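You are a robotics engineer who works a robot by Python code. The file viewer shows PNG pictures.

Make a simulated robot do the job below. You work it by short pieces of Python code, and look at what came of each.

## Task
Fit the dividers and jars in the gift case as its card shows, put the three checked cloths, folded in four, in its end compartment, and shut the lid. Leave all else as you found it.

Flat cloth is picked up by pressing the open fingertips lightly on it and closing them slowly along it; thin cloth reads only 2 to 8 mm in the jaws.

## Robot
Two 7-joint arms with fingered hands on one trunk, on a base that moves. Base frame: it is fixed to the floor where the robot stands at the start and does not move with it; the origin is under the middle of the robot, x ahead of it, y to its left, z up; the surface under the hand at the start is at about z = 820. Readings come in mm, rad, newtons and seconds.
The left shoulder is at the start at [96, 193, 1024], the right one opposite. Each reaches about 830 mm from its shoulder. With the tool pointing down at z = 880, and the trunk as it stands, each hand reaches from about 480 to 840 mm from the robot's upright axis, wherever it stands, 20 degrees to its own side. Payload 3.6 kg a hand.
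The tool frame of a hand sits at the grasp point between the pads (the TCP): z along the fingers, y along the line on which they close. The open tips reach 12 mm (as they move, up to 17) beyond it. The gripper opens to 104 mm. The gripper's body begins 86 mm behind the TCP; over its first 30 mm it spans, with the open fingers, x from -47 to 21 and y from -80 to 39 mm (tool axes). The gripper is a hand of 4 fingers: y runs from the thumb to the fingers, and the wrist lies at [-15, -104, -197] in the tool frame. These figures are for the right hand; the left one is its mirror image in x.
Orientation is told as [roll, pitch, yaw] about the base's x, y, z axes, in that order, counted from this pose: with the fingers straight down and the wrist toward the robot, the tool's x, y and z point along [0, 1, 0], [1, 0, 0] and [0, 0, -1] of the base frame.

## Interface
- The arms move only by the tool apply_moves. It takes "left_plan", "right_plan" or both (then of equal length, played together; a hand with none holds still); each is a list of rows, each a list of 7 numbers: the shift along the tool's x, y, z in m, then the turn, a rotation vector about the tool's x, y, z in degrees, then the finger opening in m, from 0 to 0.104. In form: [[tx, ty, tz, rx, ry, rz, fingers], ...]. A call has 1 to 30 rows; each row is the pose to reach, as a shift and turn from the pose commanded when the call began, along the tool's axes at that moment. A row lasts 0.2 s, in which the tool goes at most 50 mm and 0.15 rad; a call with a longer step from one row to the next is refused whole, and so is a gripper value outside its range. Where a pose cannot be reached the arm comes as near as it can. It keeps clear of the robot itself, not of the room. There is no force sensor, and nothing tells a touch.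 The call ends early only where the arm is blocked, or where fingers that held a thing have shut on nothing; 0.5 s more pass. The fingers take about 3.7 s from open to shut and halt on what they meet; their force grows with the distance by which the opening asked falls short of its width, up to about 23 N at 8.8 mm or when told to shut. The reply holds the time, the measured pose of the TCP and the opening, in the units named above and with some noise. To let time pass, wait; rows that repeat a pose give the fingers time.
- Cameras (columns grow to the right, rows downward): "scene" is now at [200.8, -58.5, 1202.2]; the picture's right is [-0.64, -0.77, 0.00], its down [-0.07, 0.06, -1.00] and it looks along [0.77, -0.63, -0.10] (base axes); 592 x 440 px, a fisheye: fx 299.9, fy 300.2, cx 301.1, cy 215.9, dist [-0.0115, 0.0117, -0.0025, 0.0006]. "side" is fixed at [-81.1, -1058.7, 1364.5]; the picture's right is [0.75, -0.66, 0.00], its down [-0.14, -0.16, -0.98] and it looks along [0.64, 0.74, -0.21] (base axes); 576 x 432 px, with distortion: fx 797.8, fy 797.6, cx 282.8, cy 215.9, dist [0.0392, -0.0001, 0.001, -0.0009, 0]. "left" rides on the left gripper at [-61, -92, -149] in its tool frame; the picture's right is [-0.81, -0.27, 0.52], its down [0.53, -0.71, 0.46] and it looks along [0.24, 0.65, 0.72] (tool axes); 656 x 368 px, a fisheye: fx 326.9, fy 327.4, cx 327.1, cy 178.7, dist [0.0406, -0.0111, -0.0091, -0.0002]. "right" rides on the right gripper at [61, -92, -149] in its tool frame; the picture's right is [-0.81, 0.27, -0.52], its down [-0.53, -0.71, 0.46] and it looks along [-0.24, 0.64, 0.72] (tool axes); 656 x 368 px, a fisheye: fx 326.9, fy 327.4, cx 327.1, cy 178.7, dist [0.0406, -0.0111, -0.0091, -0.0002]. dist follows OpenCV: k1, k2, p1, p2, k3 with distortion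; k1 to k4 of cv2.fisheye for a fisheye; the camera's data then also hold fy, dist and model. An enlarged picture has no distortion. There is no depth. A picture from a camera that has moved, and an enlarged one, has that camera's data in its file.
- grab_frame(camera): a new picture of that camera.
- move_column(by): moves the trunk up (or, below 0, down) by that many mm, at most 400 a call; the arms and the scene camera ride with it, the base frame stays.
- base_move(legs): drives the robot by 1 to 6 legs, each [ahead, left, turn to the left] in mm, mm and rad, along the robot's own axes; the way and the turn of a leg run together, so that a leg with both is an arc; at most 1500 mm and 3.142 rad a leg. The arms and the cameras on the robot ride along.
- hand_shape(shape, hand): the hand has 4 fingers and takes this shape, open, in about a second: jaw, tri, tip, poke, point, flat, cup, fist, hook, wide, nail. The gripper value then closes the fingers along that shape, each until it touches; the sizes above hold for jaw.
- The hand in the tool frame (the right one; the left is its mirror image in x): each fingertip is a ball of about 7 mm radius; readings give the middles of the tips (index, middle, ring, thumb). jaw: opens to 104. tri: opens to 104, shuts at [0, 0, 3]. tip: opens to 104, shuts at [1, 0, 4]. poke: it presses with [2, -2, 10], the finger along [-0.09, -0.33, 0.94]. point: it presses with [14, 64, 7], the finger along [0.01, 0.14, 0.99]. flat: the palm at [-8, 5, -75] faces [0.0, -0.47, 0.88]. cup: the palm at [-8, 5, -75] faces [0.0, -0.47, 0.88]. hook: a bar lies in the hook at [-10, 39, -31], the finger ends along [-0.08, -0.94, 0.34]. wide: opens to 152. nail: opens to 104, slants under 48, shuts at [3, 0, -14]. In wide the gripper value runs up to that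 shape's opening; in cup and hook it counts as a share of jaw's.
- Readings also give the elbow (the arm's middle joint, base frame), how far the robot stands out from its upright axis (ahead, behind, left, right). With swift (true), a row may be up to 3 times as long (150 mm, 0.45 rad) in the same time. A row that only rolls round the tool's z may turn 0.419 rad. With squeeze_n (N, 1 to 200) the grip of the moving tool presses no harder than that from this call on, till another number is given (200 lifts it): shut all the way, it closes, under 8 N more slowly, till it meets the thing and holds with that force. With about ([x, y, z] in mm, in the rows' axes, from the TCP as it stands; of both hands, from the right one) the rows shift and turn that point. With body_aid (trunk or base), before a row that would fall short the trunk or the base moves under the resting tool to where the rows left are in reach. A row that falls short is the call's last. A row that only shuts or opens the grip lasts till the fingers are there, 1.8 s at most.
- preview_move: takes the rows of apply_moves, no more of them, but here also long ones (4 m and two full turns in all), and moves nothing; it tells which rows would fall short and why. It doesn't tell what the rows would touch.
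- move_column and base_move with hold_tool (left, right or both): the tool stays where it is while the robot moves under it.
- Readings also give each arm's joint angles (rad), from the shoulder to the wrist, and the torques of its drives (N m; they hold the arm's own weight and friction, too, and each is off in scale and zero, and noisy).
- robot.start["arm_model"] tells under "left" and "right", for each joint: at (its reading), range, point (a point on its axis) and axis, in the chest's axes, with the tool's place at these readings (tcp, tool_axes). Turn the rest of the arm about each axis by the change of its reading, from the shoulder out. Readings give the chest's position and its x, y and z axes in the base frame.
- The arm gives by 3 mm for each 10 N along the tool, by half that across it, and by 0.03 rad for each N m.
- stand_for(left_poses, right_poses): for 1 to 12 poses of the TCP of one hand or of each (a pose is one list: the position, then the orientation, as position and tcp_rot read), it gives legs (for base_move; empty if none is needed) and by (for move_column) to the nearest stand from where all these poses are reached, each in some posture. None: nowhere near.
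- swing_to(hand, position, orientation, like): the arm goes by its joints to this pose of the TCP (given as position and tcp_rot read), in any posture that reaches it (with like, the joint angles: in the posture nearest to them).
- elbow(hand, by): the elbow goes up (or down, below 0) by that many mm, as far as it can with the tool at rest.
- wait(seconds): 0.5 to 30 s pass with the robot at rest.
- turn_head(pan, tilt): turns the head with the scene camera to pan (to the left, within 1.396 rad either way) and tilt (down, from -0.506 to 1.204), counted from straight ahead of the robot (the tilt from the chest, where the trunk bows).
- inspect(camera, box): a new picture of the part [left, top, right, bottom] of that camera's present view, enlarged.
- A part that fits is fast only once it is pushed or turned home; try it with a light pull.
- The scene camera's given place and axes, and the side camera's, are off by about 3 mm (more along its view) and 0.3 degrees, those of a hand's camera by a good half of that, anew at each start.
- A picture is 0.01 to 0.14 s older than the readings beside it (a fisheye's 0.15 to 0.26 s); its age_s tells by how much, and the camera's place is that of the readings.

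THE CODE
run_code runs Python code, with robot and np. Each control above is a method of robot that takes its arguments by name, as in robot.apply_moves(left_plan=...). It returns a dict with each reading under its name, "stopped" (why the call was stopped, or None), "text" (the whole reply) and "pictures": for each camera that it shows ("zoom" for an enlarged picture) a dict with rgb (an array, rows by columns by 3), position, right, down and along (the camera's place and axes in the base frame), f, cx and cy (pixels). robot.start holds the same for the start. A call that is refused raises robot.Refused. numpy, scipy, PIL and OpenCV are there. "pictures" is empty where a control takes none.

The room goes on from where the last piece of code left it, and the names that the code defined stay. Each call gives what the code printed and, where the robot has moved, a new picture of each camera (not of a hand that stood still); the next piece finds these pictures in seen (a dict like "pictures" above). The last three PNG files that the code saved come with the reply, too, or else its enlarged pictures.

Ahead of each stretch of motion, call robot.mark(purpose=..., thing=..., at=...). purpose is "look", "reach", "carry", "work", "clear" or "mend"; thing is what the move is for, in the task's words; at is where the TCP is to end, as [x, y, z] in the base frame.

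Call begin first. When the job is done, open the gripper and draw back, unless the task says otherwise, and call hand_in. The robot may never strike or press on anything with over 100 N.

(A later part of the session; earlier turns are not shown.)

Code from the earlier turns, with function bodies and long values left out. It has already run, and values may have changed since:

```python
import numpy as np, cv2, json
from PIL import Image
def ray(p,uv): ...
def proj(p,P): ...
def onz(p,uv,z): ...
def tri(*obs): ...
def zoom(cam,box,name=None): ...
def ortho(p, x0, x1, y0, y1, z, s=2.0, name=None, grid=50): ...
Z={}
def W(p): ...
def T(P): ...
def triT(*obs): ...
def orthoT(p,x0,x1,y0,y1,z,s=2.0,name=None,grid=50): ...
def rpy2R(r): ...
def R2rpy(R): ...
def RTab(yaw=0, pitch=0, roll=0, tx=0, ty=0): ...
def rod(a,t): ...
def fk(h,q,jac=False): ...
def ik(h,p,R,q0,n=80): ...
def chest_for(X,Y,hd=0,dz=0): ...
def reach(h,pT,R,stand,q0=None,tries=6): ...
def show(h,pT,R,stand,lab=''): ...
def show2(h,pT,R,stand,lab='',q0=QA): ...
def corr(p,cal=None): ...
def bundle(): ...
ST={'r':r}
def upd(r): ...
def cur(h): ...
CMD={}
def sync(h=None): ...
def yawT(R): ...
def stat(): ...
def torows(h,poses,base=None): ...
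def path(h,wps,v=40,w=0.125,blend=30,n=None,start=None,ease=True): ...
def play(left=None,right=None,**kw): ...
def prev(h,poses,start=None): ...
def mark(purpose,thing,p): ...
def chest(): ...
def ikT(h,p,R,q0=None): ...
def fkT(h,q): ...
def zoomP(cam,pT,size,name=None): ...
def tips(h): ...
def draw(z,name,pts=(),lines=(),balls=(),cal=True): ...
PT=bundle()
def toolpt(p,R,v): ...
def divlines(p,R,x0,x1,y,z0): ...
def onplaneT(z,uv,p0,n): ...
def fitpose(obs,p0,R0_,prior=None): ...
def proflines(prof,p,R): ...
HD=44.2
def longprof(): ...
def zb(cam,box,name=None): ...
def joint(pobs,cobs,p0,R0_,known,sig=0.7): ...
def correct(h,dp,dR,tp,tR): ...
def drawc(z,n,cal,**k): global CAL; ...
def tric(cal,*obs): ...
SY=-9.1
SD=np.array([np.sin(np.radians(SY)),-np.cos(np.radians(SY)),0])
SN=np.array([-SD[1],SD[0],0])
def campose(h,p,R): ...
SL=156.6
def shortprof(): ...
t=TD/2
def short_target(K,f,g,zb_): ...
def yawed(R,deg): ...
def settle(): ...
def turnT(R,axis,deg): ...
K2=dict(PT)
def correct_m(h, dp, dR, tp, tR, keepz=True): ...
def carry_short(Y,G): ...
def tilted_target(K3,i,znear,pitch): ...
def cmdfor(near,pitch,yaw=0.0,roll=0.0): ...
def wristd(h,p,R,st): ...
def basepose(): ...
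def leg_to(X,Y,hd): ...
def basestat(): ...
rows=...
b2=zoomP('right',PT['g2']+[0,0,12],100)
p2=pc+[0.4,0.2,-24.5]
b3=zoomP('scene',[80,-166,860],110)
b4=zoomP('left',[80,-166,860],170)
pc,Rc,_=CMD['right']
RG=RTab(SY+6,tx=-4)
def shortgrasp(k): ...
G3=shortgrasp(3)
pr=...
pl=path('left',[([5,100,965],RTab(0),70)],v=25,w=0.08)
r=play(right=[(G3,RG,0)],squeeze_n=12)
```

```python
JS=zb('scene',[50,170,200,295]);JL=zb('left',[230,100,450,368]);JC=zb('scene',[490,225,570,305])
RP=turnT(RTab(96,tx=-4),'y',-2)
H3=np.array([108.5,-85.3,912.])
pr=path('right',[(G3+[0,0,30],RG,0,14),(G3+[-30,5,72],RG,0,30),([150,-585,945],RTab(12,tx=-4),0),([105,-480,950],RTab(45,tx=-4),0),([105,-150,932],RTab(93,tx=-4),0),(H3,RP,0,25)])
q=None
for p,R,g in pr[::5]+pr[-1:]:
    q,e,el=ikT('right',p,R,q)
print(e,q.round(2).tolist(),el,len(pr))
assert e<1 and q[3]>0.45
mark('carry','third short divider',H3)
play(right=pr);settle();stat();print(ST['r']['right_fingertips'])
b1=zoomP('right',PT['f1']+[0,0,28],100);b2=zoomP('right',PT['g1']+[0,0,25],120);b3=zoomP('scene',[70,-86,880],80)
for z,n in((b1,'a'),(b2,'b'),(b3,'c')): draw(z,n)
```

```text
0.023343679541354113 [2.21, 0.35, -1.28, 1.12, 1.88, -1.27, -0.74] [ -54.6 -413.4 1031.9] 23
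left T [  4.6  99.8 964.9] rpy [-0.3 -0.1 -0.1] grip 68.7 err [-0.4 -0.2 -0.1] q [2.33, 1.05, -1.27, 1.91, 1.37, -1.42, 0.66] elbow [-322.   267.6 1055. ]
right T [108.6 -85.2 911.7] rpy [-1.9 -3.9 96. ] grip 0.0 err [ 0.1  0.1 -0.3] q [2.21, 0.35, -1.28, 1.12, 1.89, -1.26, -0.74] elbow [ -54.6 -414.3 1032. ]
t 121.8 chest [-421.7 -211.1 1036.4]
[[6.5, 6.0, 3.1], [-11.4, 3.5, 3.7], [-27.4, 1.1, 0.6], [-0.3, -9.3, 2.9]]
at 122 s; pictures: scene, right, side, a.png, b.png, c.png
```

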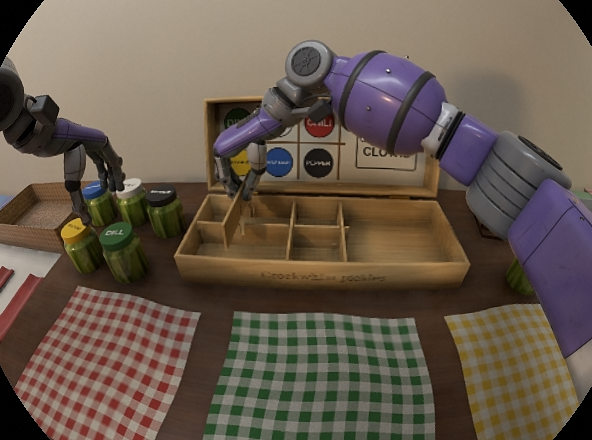

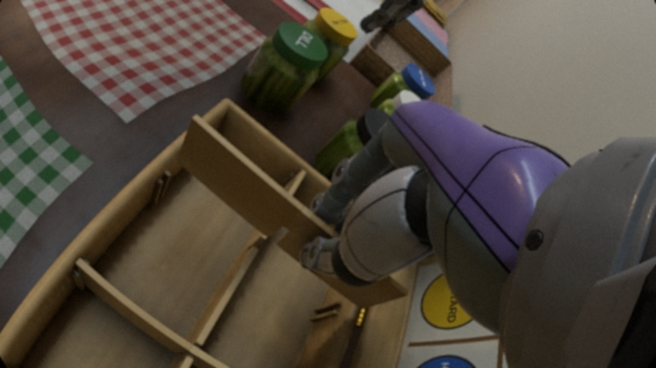

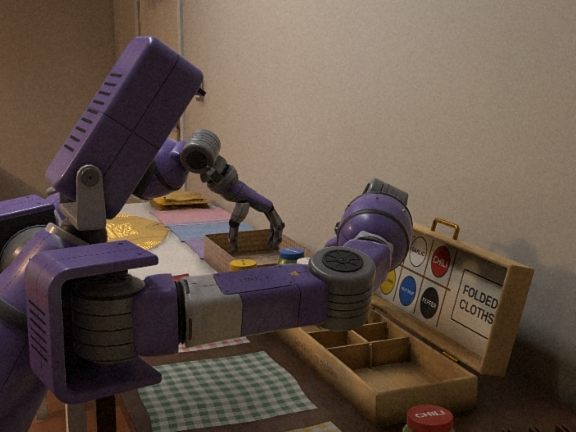

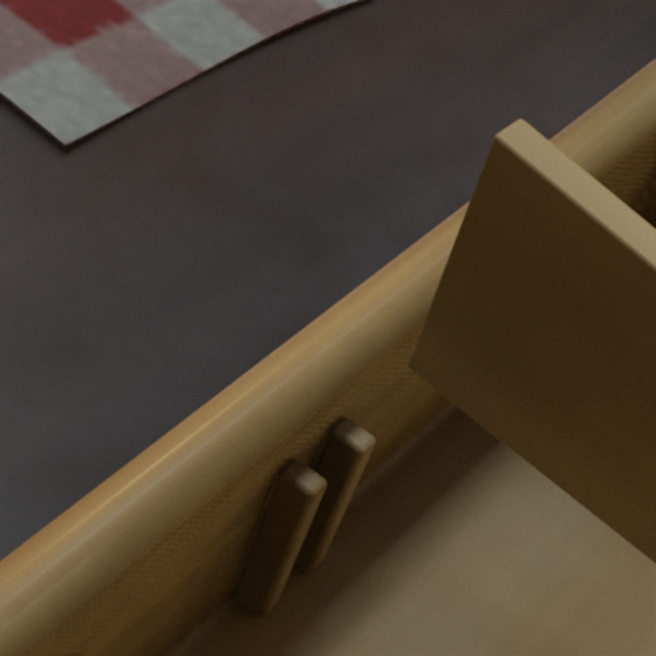

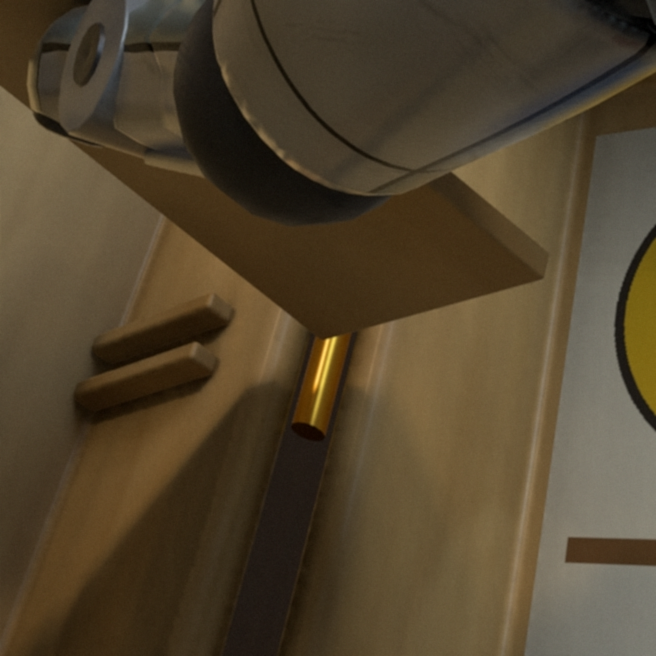

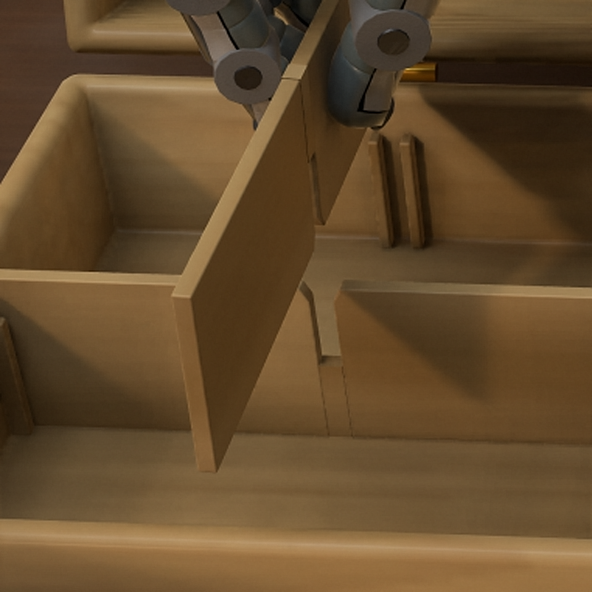

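```python
K2['g1rb']=np.array([161.6,-90.7,824.3]);K2['sl1r']=np.array([84.7,-91.2,868.5])
pobs=[(b1,(0,-t,0),(496,137)),(b1,(0,t,0),(521,118)),(b1,(0,-t,-HD),(409,366)),
 (b2,(SL,-t,0),(543,278)),(b2,(SL,t,0),(548,254)),(b2,(SL,-t,-HD),(322,339)),
 (b3,(0,t,0),(171,296)),(b3,(0,-t,0),(191,297)),(b3,(0,t,-HD),(197,471)),(b3,(0,-t,-HD),(216,472)),(b3,(SL/2-2.5,-t,0),(300,80))]
cobs=[(b1,'f1r',(304,476)),(b1,'f1l',(354,434)),(b2,'g1r',(203,358)),(b2,'g1l',(221,308)),(b3,'g1r',(407,139)),(b3,'g1l',(375,139)),(b3,'g1rb',(418,246)),(b3,'sl1r',(344,289))]
dp,dR,K3,cal2=joint(pobs,cobs,np.array([8,-80,918.]),np.eye(3),K2,sig=0.3)
for s in(0,SL): print(s,dp+dR@np.array([s,0,-HD]),dp+dR@np.array([s,0,0]))
K2.update(K3)
YF=(K3['f1r'][1]+K3['f1l'][1])/2;YG=(K3['g1r'][1]+K3['g1l'][1])/2;YW=np.degrees((YG-YF)/154);print(YF,YG,YW)
pm,Rm=cur('right');eb=CMD['right'][0]-pm;Eb=CMD['right'][1]@Rm.T
p,R,_=cmdfor([9.0,YF,873],-2,YW)
print(ikT('right',p,R))
play(right=path('right',[(p,R,0)],v=4,w=0.04))
settle();stat();print(ST['r']['right_fingertips'])
b1=zoomP('right',PT['f1']+[0,0,28],90);b2=zoomP('right',PT['g1']+[0,0,25],110);b3=zoomP('scene',[70,-86,880],80)
for z,n in((b1,'a'),(b2,'b'),(b3,'c')): draw(z,n)
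```

```text
resid [1.5 0.8 1.1 0.4 0.7 0.8 1.1 0.6 1.4 0.7 0.5 0.8 0.5 0.7 0.6 0.3 1.4 1.5 0.7]
right [-0.07, 0.01, -0.02, 0.02, -0.06, -0.16]
scene [0.41, 0.19, 0.1, 0.02, -0.05, -0.1]
{'f1l': [9.3, -82.0, 858.3], 'f1r': [9.3, -90.4, 858.4], 'g1l': [163.2, -82.4, 858.4], 'g1r': [163.2, -90.9, 858.4], 'g1rb': [161.7, -90.8, 824.4], 'sl1r': [84.7, -91.3, 868.5]}
pos [ 11.4 -81.9 921.6] rpy [2.61, -0.8, -2.75]
0 [ 12.1 -79.9 877.5] [ 11.4 -81.9 921.6]
156.6 [168.5 -87.4 879.7] [167.8 -89.4 923.8]
-86.1835971599707 -86.61432772572792 -0.16025352938422496
(array([ 2.2,  0.3, -1.3,  1.1,  1.9, -1.3, -0.8]), np.float64(0.0007999674761215307), array([ -54.4, -407. , 1036.9]))
left T [  4.6  99.7 965. ] rpy [-0.3 -0.1 -0.1] grip 68.7 err [-0.4 -0.3  0. ] q [2.33, 1.05, -1.27, 1.91, 1.37, -1.42, 0.66] elbow [-322.   267.6 1055. ]
right T [104.9 -85.6 909.9] rpy [-2.8 -1.1 98.6] grip 0.0 err [0.1 0.  0.4] q [2.22, 0.32, -1.3, 1.11, 1.87, -1.3, -0.77] elbow [ -54.1 -406.7 1037. ]
t 123.3 chest [-421.7 -211.1 1036.4]
[[6.5, 6.0, 3.1], [-11.4, 3.5, 3.7], [-27.4, 1.1, 0.6], [0.9, -7.8, 2.7]]
at 123 s; pictures: scene, right, side, a.png, b.png, c.png
```

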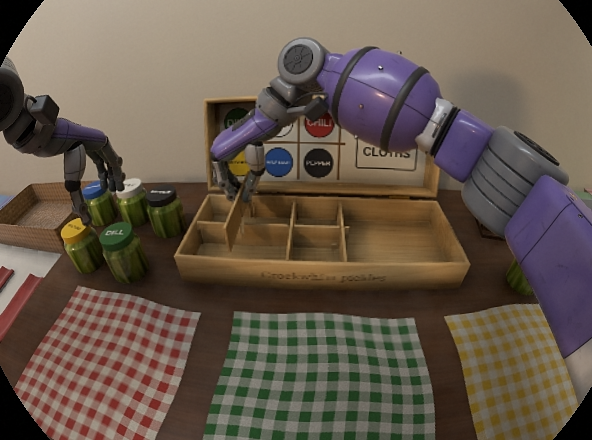

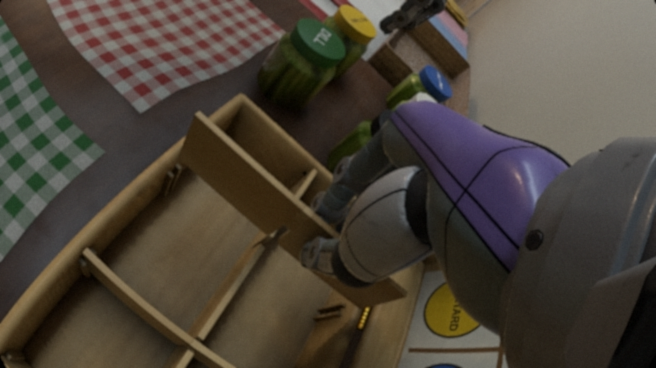

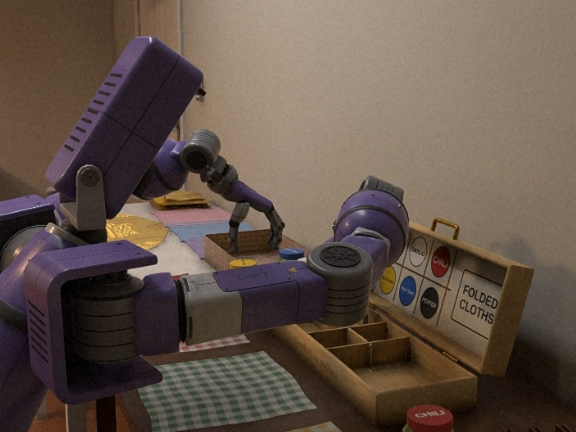

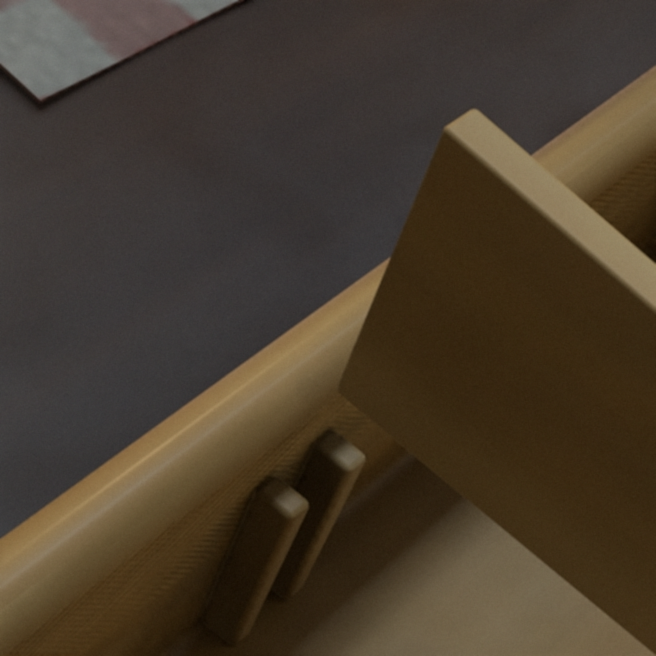

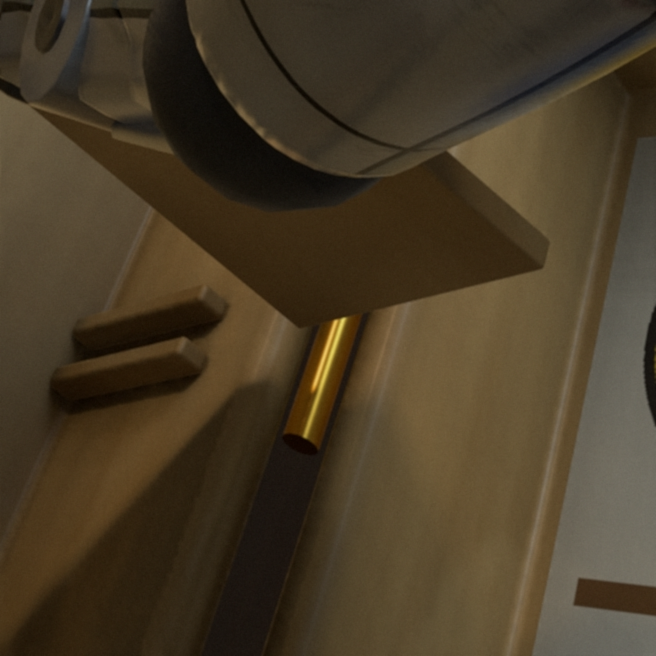

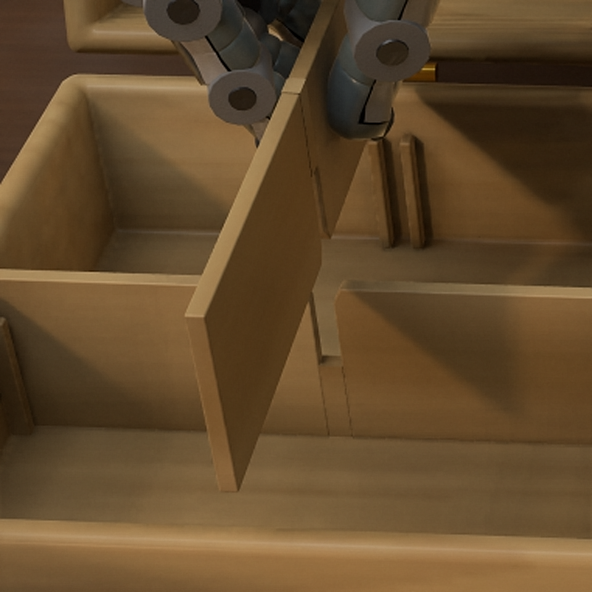

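```python
pobs=[(b1,(0,-t,0),(445,129)),(b1,(0,t,0),(475,107)),(b1,(0,-t,-HD),(338,389)),
 (b2,(SL,-t,0),(543,267)),(b2,(SL,t,0),(550,242)),(b2,(SL,-t,-HD),(299,328)),
 (b3,(0,t,0),(185,317)),(b3,(0,-t,0),(205,318)),(b3,(0,t,-HD),(220,491)),(b3,(0,-t,-HD),(239,492)),(b3,(SL/2-2.5,-t,0),(300,94))]
cobs=[(b1,'f1r',(283,496)),(b1,'f1l',(340,448)),(b2,'g1r',(191,355)),(b2,'g1l',(212,301)),(b3,'g1r',(407,139)),(b3,'g1rb',(418,246)),(b3,'sl1r',(344,289))]
dp,dR,K3,cal2=joint(pobs,cobs,dp,dR,K2,sig=0.3)
for s in(0,SL): print(s,dp+dR@np.array([s,0,-HD]),dp+dR@np.array([s,0,0]))
pm,Rm=cur('right');eb=CMD['right'][0]-pm;Eb=CMD['right'][1]@Rm.T
rows=[cmdfor([x,YF+0.25,z],-2,YW) for x,z in((9.0,872.5),(8.9,870),(8.5,867.5),(8.1,865),(8.1,862.3))]
play(right=rows);settle();stat()
b1=zoomP('right',PT['f1']+[0,0,22],80);b2=zoomP('right',PT['g1']+[0,0,20],100);b3=zoomP('scene',[70,-86,875],80)
for z,n in((b1,'a'),(b2,'b'),(b3,'c')): draw(z,n)
```

```text
resid [2.2 1.3 1.1 1.1 0.6 0.5 0.9 0.5 0.9 0.7 0.6 0.3 0.5 0.4 0.5 0.5 0.8 0.2]
right [-0.06, -0.07, 0.07, 0.03, 0.01, -0.17]
scene [0.1, -0.08, -0.03, -0.02, -0.02, -0.02]
{'f1l': [9.3, -81.9, 858.4], 'f1r': [9.4, -90.4, 858.4], 'g1l': [163.2, -82.4, 858.4], 'g1r': [163.2, -90.9, 858.4], 'g1rb': [161.7, -90.8, 824.4], 'sl1r': [84.7, -91.3, 868.5]}
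pos [  7.6 -85.1 919.9] rpy [0.31, -1.13, -0.78]
0 [  8.5 -84.8 875.7] [  7.6 -85.1 919.9]
156.6 [165.1 -87.  878.8] [164.2 -87.2 923. ]
left T [  4.6  99.8 964.9] rpy [-0.3 -0.1 -0.1] grip 68.7 err [-0.4 -0.2 -0.1] q [2.33, 1.05, -1.27, 1.91, 1.37, -1.42, 0.66] elbow [-322.   267.6 1055. ]
right T [104.3 -85.7 897.5] rpy [-3.7 -0.5 99.1] grip 0.0 err [ 0.4 -0.1 -0.1] q [2.2, 0.33, -1.31, 1.14, 1.85, -1.28, -0.77] elbow [ -54.1 -409.9 1030. ]
t 125.2 chest [-421.7 -211.1 1036.4]
at 125 s; pictures: scene, right, side, a.png, b.png, c.png
```

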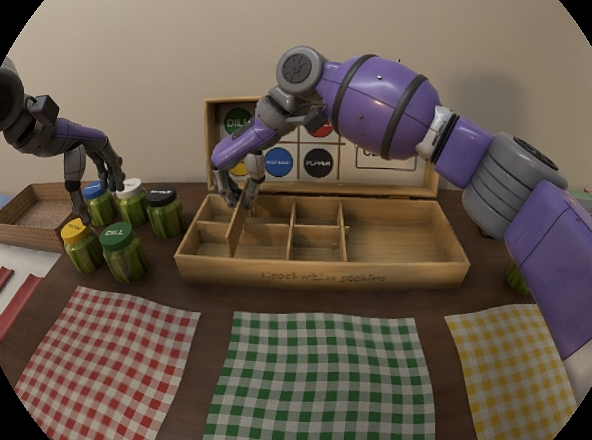

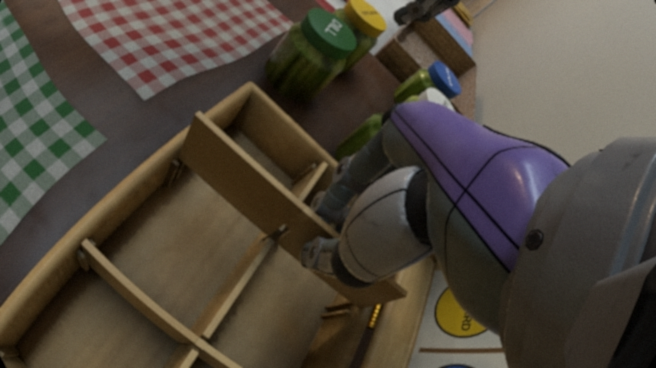

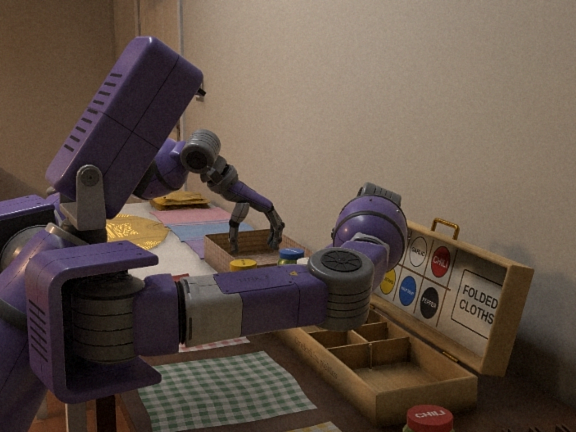

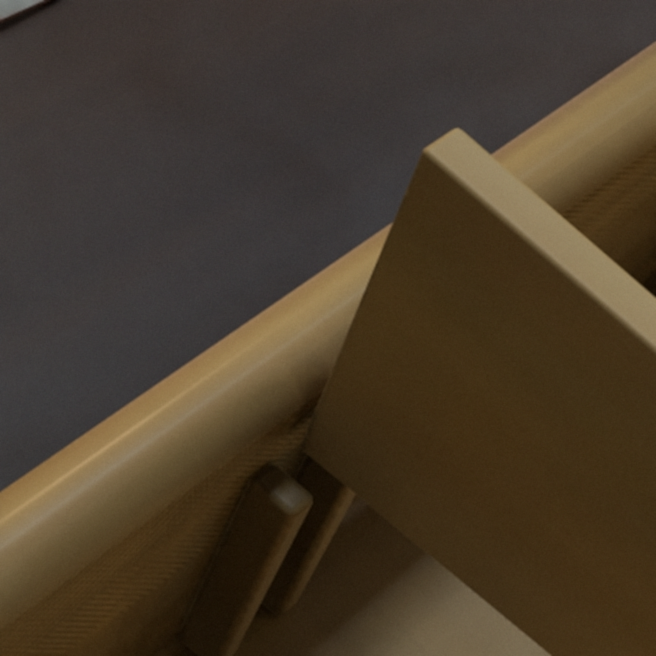

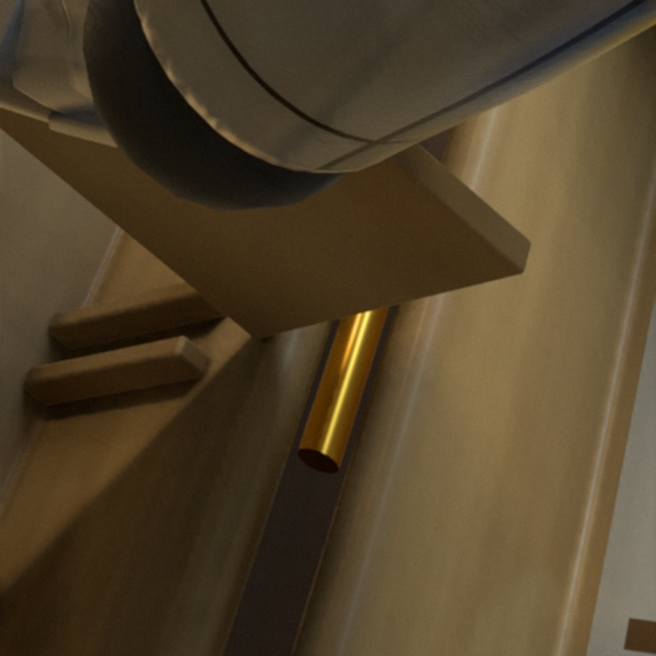

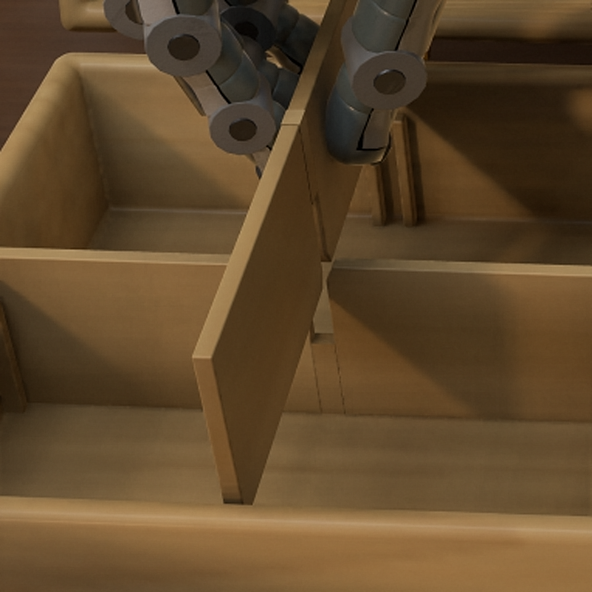

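```python
pobs=[(b1,(0,-t,0),(424,150)),(b1,(0,t,0),(457,127)),(b1,(0,-t,-HD),(303,451)),
 (b2,(SL,-t,0),(524,271)),(b2,(SL,t,0),(531,244)),(b2,(SL,-t,-HD),(255,339)),
 (b3,(0,t,0),(192,358)),(b3,(0,-t,0),(212,359)),(b3,(SL/2-2.5,-t,0),(300,125))]
cobs=[(b1,'f1r',(283,488)),(b2,'g1r',(193,356)),(b3,'g1rb',(409,224)),(b3,'sl1r',(335,266))]
dp,dR,K3,cal2=joint(pobs,cobs,dp-[0,0,13],dR,K2,sig=0.25)
for s in(0,SL): print(s,dp+dR@np.array([s,0,-HD]),dp+dR@np.array([s,0,0]))
print(YF,YG)
```

```text
resid [0.4 1.6 1.5 1.  1.3 0.8 0.9 0.8 1.  0.1 0.5 0.4 0.7]
right [-0.17, 0.1, -0.13, 0.06, -0.01, -0.08]
scene [-0.07, 0.01, -0.04, -0.03, 0.02, -0.03]
{'f1r': [9.3, -90.4, 858.4], 'g1r': [163.2, -90.9, 858.4], 'g1rb': [161.7, -90.7, 824.4], 'sl1r': [84.7, -91.2, 868.5]}
pos [  6.6 -85.9 905.5] rpy [-0.38, -2.23, -0.38]
0 [  8.3 -86.2 861.3] [  6.6 -85.9 905.5]
156.6 [164.8 -87.2 867.4] [163.1 -86.9 911.6]
-86.1835971599707 -86.61432772572792
at 125 s; pictures: none, as the robot has not moved
```

```python
pm,Rm=cur('right');eb=CMD['right'][0]-pm;Eb=CMD['right'][1]@Rm.T
rows=[cmdfor([x,YF+0.05,z],pi,YW-0.03) for x,z,pi in((8.4,861,-2.2),(8.4,858.5,-2.2),(8.45,856,-2.1),(8.3,854,-1.5),(8.2,852,-0.9),(8.2,849.5,-0.5))]
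play(right=rows);settle();stat()
b1=zoomP('right',PT['f1']+[0,0,15],80);b2=zoomP('right',PT['g1']+[0,0,12],100)
for z,n in((b1,'a'),(b2,'b')): draw(z,n)
```

```text
left T [  4.6  99.7 965. ] rpy [-0.3 -0.1 -0.1] grip 68.7 err [-0.4 -0.3  0. ] q [2.33, 1.05, -1.27, 1.91, 1.37, -1.42, 0.66] elbow [-322.   267.6 1055. ]
right T [104.6 -85.4 883.4] rpy [-2.  -1.2 99.6] grip 0.0 err [-0.1 -0.   0.5] q [2.17, 0.32, -1.3, 1.1, 1.86, -1.29, -0.8] elbow [ -54.1 -406.7 1021. ]
t 127.3 chest [-421.7 -211.1 1036.4]
at 127 s; pictures: scene, right, side, a.png, b.png
```

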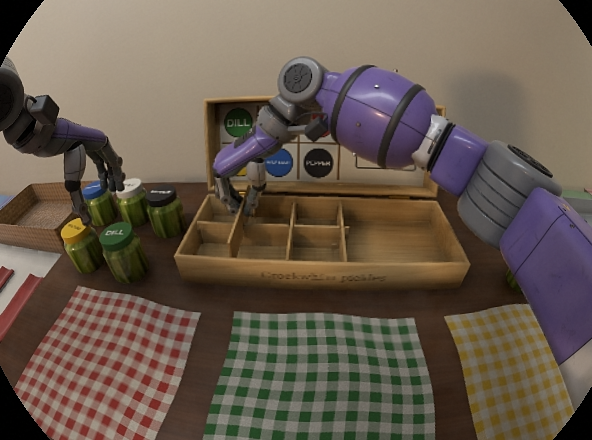

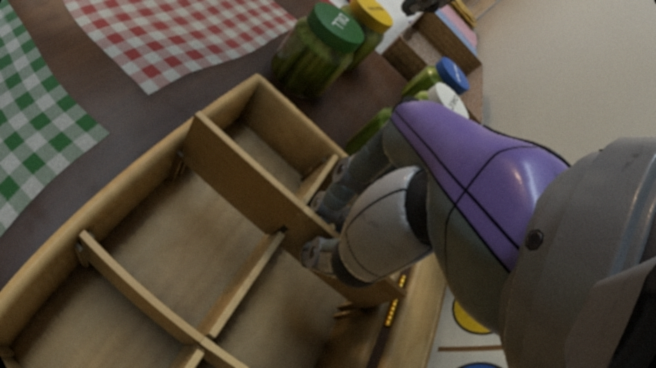

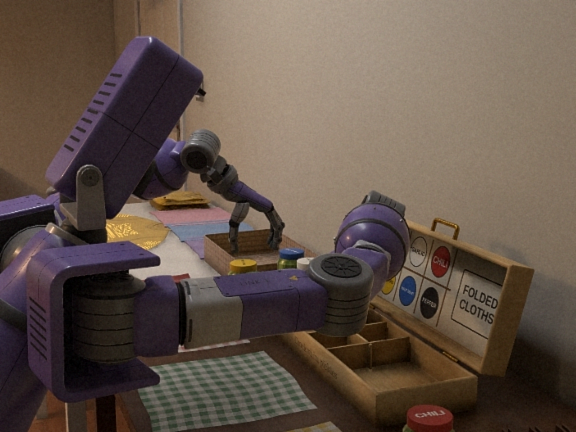

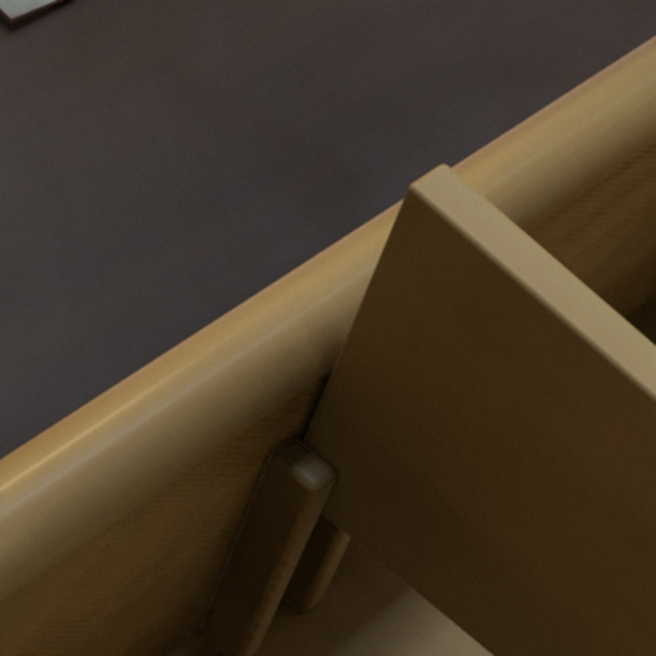

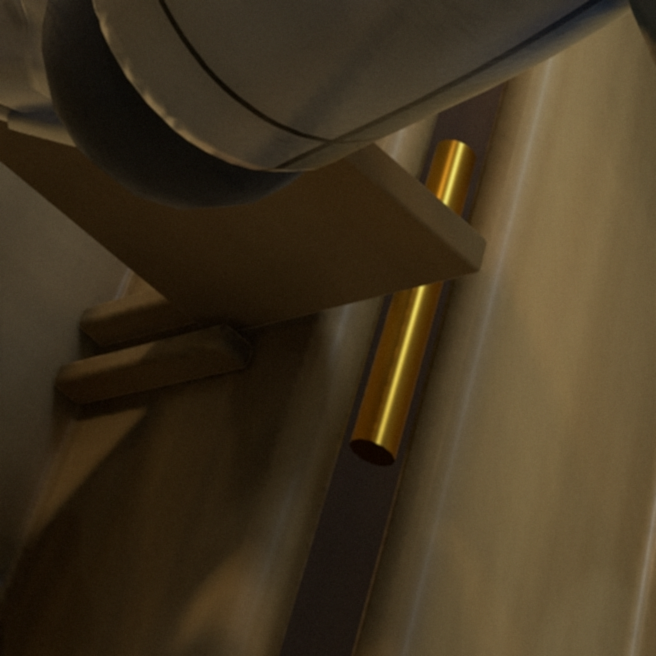

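```python
pc,Rc,_=CMD['right']
p2=pc+[0.3,0.1,-27.5]
mark('work','third short divider',p2)
play(right=path('right',[(p2,turnT(Rc,'y',0.3),0)],v=6));settle();stat()
b3=zoomP('scene',[80,-126,860],160);draw(b3,'a')
draw(JS,'b');draw(JL,'c')
```

```text
left T [  4.4  99.8 965. ] rpy [-0.3 -0.1 -0.1] grip 68.7 err [-0.6 -0.2  0. ] q [2.33, 1.05, -1.27, 1.91, 1.37, -1.42, 0.66] elbow [-322.   267.6 1055. ]
right T [105.1 -85.4 856.9] rpy [-1.6 -1.3 99.6] grip 0.0 err [ 0.1 -0.   1.5] q [2.12, 0.32, -1.3, 1.1, 1.84, -1.26, -0.83] elbow [ -54.1 -406.7 1006. ]
t 129.3 chest [-422.  -211.2 1036.4]
at 129 s; pictures: scene, right, side, a.png, b.png, c.png
```

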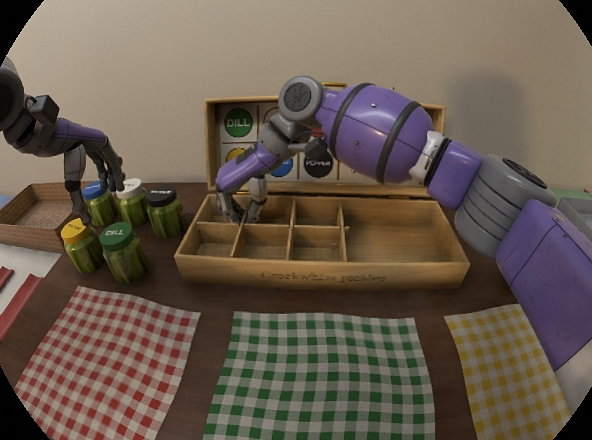

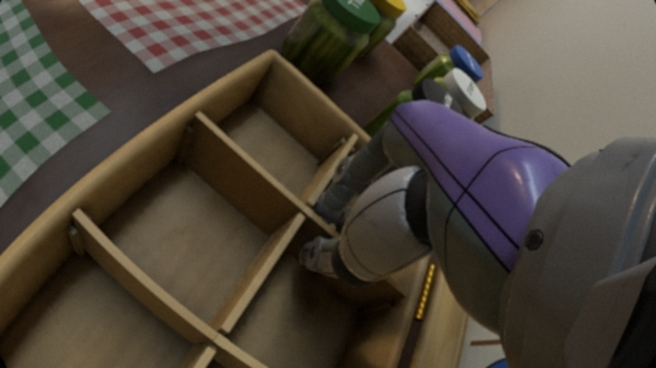

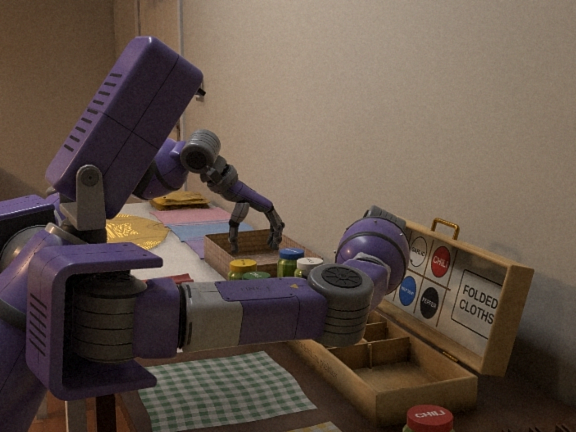

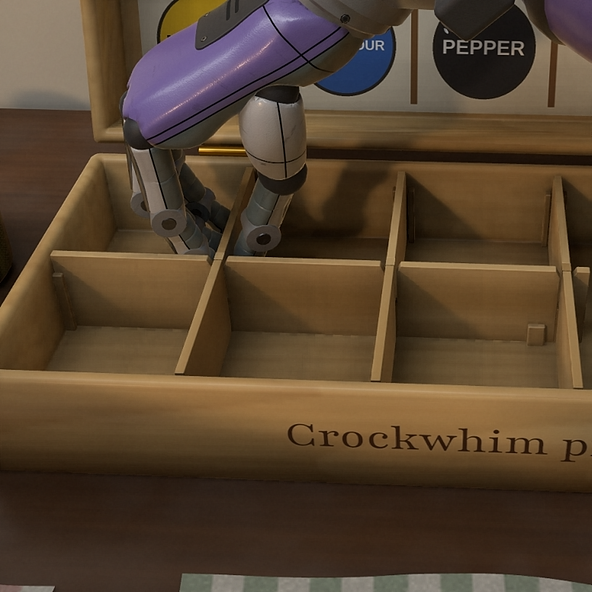

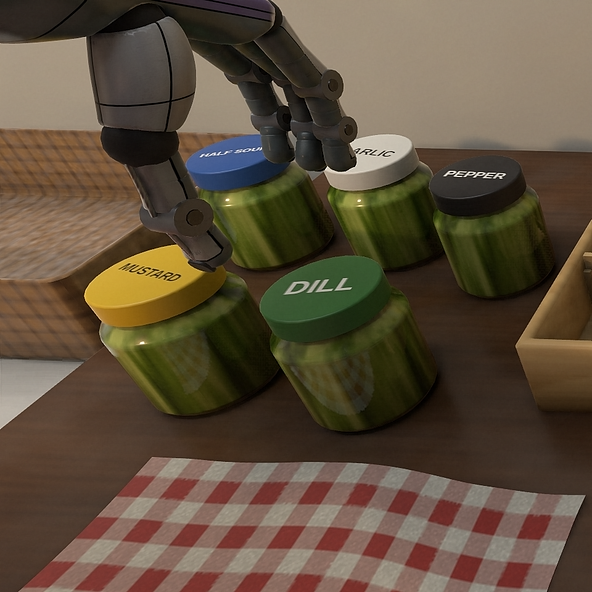

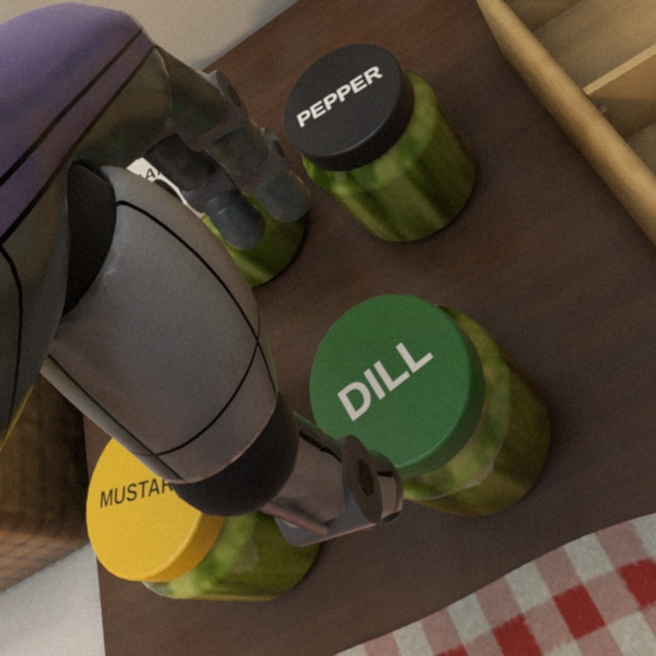

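```python
JAR={'mustard':[16.6,207.6],'dill':[10.6,106.1],'half':[153.4,262.2],'garlic':[157.9,168.4],'pepper':[129.7,76.3],'chili':[3,-566.9]}
Z['d4']['cam']='side';Z['d2']['cam']='side'
for n,o in {'mustard':[(JS,(152,277)),(Z['d4'],(125,124))],'dill':[(JS,(321,288)),(Z['d4'],(183,181)),(JL,(389,376))],'half':[(JS,(235,154)),(Z['d4'],(340,72))],'garlic':[(JS,(368,153)),(Z['d4'],(421,115))],'pepper':[(JS,(474,174)),(Z['d4'],(445,168)),(JL,(342,99))],'chili':[(Z['u1'],(378,427)),(Z['d2'],(266,366))]}.items():
    X,e=tri(*[(corr(z),uv) for z,uv in o]);JAR[n]=T(X);print(n,JAR[n],e)
def circ(c,r,z): return [np.array([c[0]+r*np.cos(a),c[1]+r*np.sin(a),z]) for a in np.linspace(0,2*np.pi,40)]
def jarlines(c,z0=817.5): return [circ(c,26,z0+81),circ(c,26,z0+67),circ(c,31,z0+4),circ(c,31,z0+58)]
Ls=sum([jarlines(c) for n,c in JAR.items() if n!='chili'],[])
draw(JS,'a',lines=Ls);draw(JL,'b',lines=Ls);draw(JC,'c',lines=jarlines(JAR['chili']))
```

```text
mustard [ 18.4 212.  896.7] [0.9, 0.9]
dill [  9.3 104.1 899.2] [1.7, 0.9, 1.0]
half [156.1 266.5 897.4] [0.1, 0.1]
garlic [159.5 169.3 898.8] [0.1, 0.1]
pepper [129.7  75.7 900.2] [1.5, 0.8, 1.3]
chili [   1.7 -570.1  901.4] [0.8, 0.8]
at 129 s; pictures: a.png, b.png, c.png
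```

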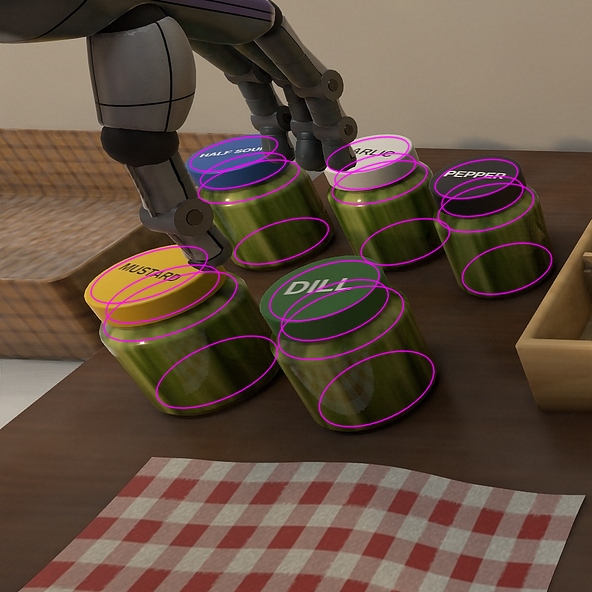

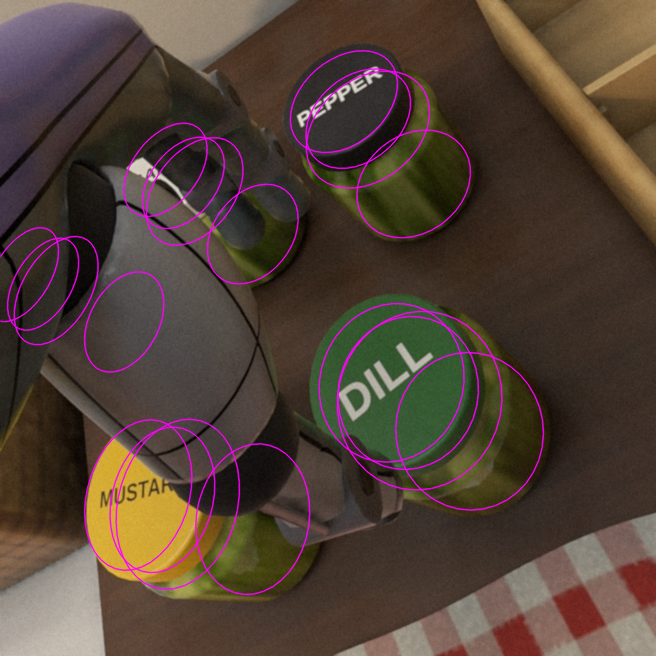

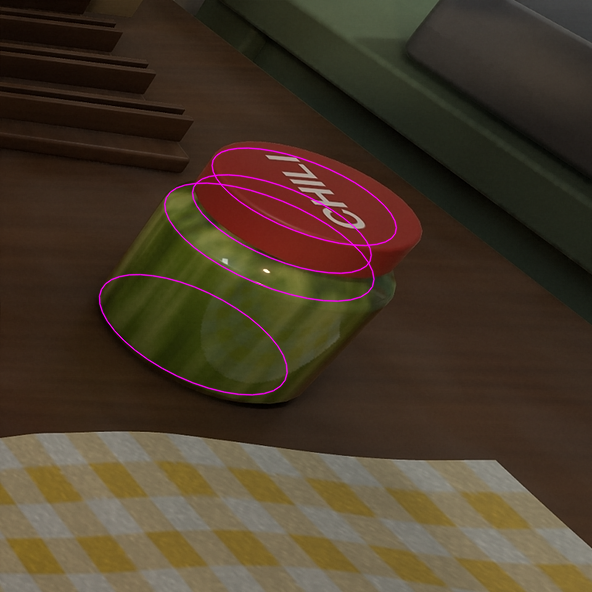

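```python
pc,Rc,_=CMD['right']
mark('clear','third short divider',pc+[0,0,50])
play(right=[(pc+[0,0,1],Rc,19)])
mark('reach','chili jar',[2,-573,900])
play(right=path('right',[(pc+[0,0,42],Rc,19,20),([70,-330,950],RTab(55),104),([0,-572,955],RTab(-10),104)]))
upd(robot.hand_shape(shape='tri',hand='left'));upd(robot.hand_shape(shape='tri',hand='right'))
CMD['left']=(*CMD['left'][:2],104)
stat();print(ST['r']['left_fingertips'],ST['r']['right_fingertips'])
```

```text
left T [  4.6  99.8 965. ] rpy [-0.3 -0.1 -0.1] grip 97.2 err [-0.4 -0.2  0. ] q [2.33, 1.05, -1.27, 1.91, 1.37, -1.42, 0.66] elbow [-322.   267.6 1054. ]
right T [   0.  -572.2  955.3] rpy [  0.   -0.1 -10. ] grip 102.1 err [ 0.  -0.2  0.3] q [2.38, 1.73, -1.25, 2.15, 1.36, -1.52, 0.75] elbow [-328.2 -707.2 1029. ]
t 137.2 chest [-421.7 -211.1 1036.1]
[[-9.2, 56.9, 4.2], [9.3, 58.2, 4.0], [25.9, -7.8, -55.0], [-0.3, -59.7, 0.8]] [[8.6, 59.2, 3.2], [-7.7, 59.0, 4.0], [-24.7, -6.3, -52.7], [0.5, -60.3, 1.2]]
at 137 s; pictures: scene, right, left, side
```

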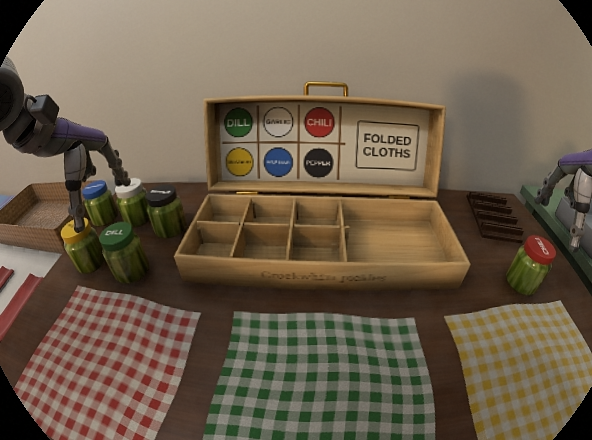

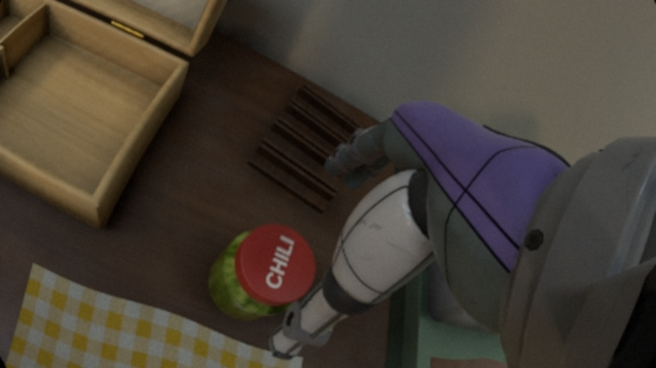

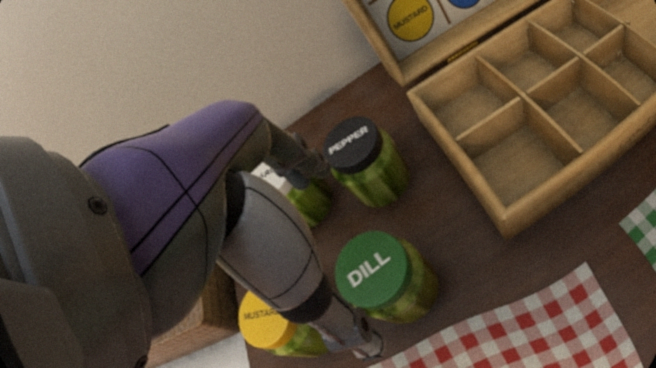

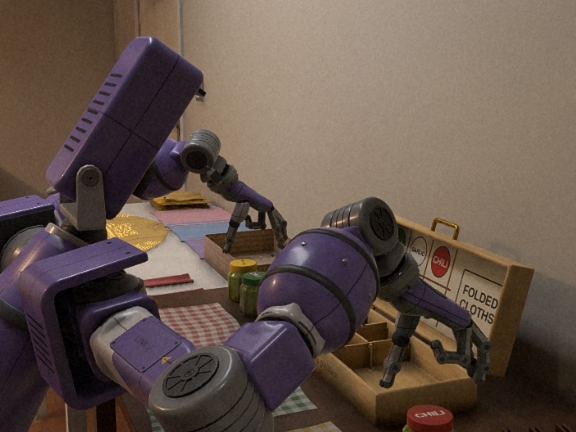

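```python
def orthoC(z,x0,x1,y0,y1,zz,s=3,name=None,grid=20,circles=()):
    im=orthoT(corr(z),x0,x1,y0,y1,zz,s,None,grid)
    for c,r in circles: cv2.circle(im,(int((y1-c[1])*s*8),int((x1-c[0])*s*8)),int(r*s*8),(255,0,255),1,cv2.LINE_AA,3)
    if name: Image.fromarray(im).save(name+'.png')
    return im
JL=zb('left',[220,100,460,368]);JR=zb('right',[195,205,335,345]);JS=zb('scene',[50,170,200,295])
orthoC(JL,-40,200,20,260,899.5,3,'a',circles=[(JAR[n],29) for n in JAR])
orthoC(JR,-60,60,-630,-510,899.5,5,'b',circles=[(JAR['chili'],29)])
orthoC(JS,-40,220,20,320,899.5,3,'c',circles=[(JAR[n],29) for n in JAR])
```

```text
at 139 s; pictures: a.png, b.png, c.png
```

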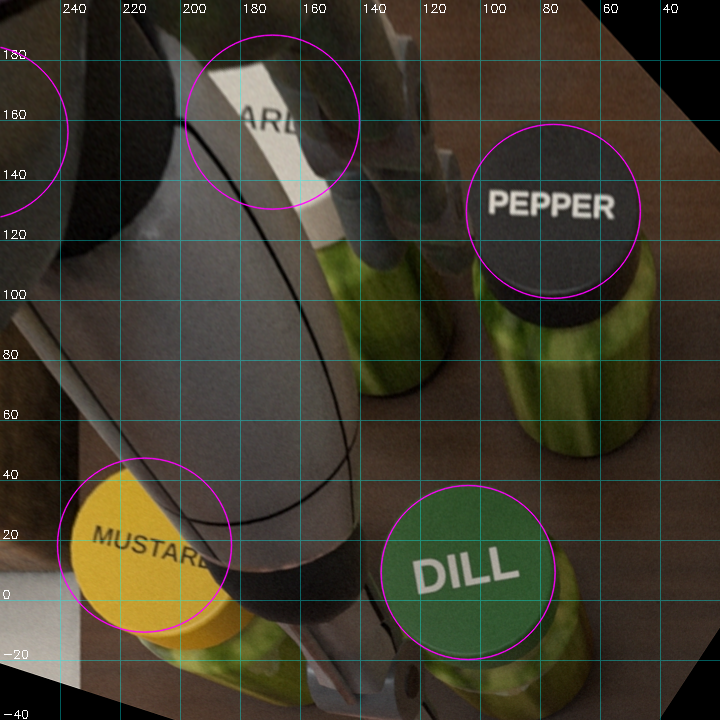

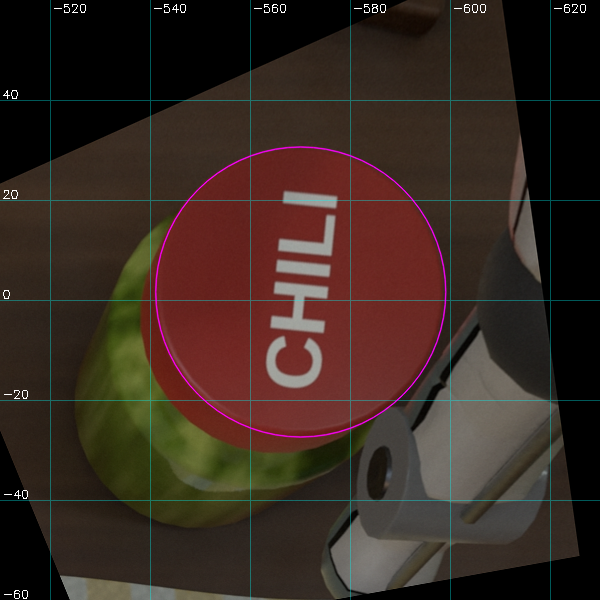

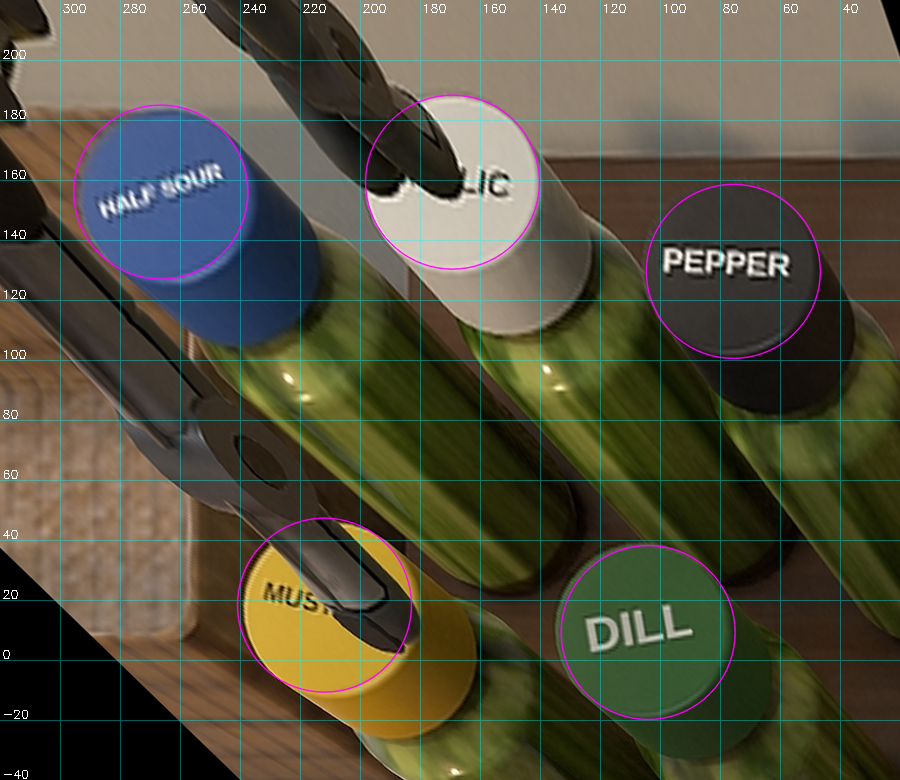

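```python
JAR={'dill':(9.5,104.3),'pepper':(130.3,76),'garlic':(159.5,169.3),'half':(155,265),'mustard':(16.5,209),'chili':(2,-570)}
CELL={'dill':(127,-45.3),'garlic':(127,-126.3),'chili':(127,-206.3),'mustard':(46.4,-45.2),'half':(46.4,-126.1),'pepper':(46.4,-206)}
ZG=895.5;ZP=902.3
def P3(xy,z): return np.array([xy[0],xy[1],z],float)
RD=RTab(-15);RC=RTab(-10)
mark('reach','dill jar',P3(JAR['dill'],ZG))
pl=path('left',[(P3(JAR['dill'],ZG+30),RD,78),(P3(JAR['dill'],ZG),RD,74,14)],v=18,w=0.08)
pr=path('right',[(P3(JAR['chili'],ZG+30),RC,78),(P3(JAR['chili'],ZG),RC,74,14)],v=18,n=len(pl))
play(left=pl,right=pr)
r=play(left=[(CMD['left'][0],RD,40)],right=[(CMD['right'][0],RC,40)],squeeze_n=15)
stat();print(r['left_fingertips'],r['right_fingertips'])
```

```text
left T [  9.3 104.4 895.8] rpy [ -0.1  -0.1 -14.8] grip 48.7 err [-0.2  0.1  0.3] q [2.15, 1.11, -1.27, 1.89, 1.42, -1.2, 0.34] elbow [-337.3  275.  1023. ]
right T [   1.8 -570.4  895.3] rpy [  0.   -0.1 -10. ] grip 49.6 err [-0.2 -0.4 -0.2] q [2.27, 1.8, -1.37, 2.22, 1.25, -1.33, 0.81] elbow [-347.5 -709.7 1027. ]
t 142.6 chest [-421.7 -211.  1036.1]
[[-9.4, 30.9, 4.4], [8.6, 29.7, 4.5], [25.0, -7.1, -60.2], [0.3, -34.3, 2.6]] [[9.3, 31.3, 3.7], [-8.2, 29.9, 3.8], [-25.3, -6.8, -60.3], [0.7, -34.9, 2.5]]
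at 143 s; pictures: scene, right, left, side
```

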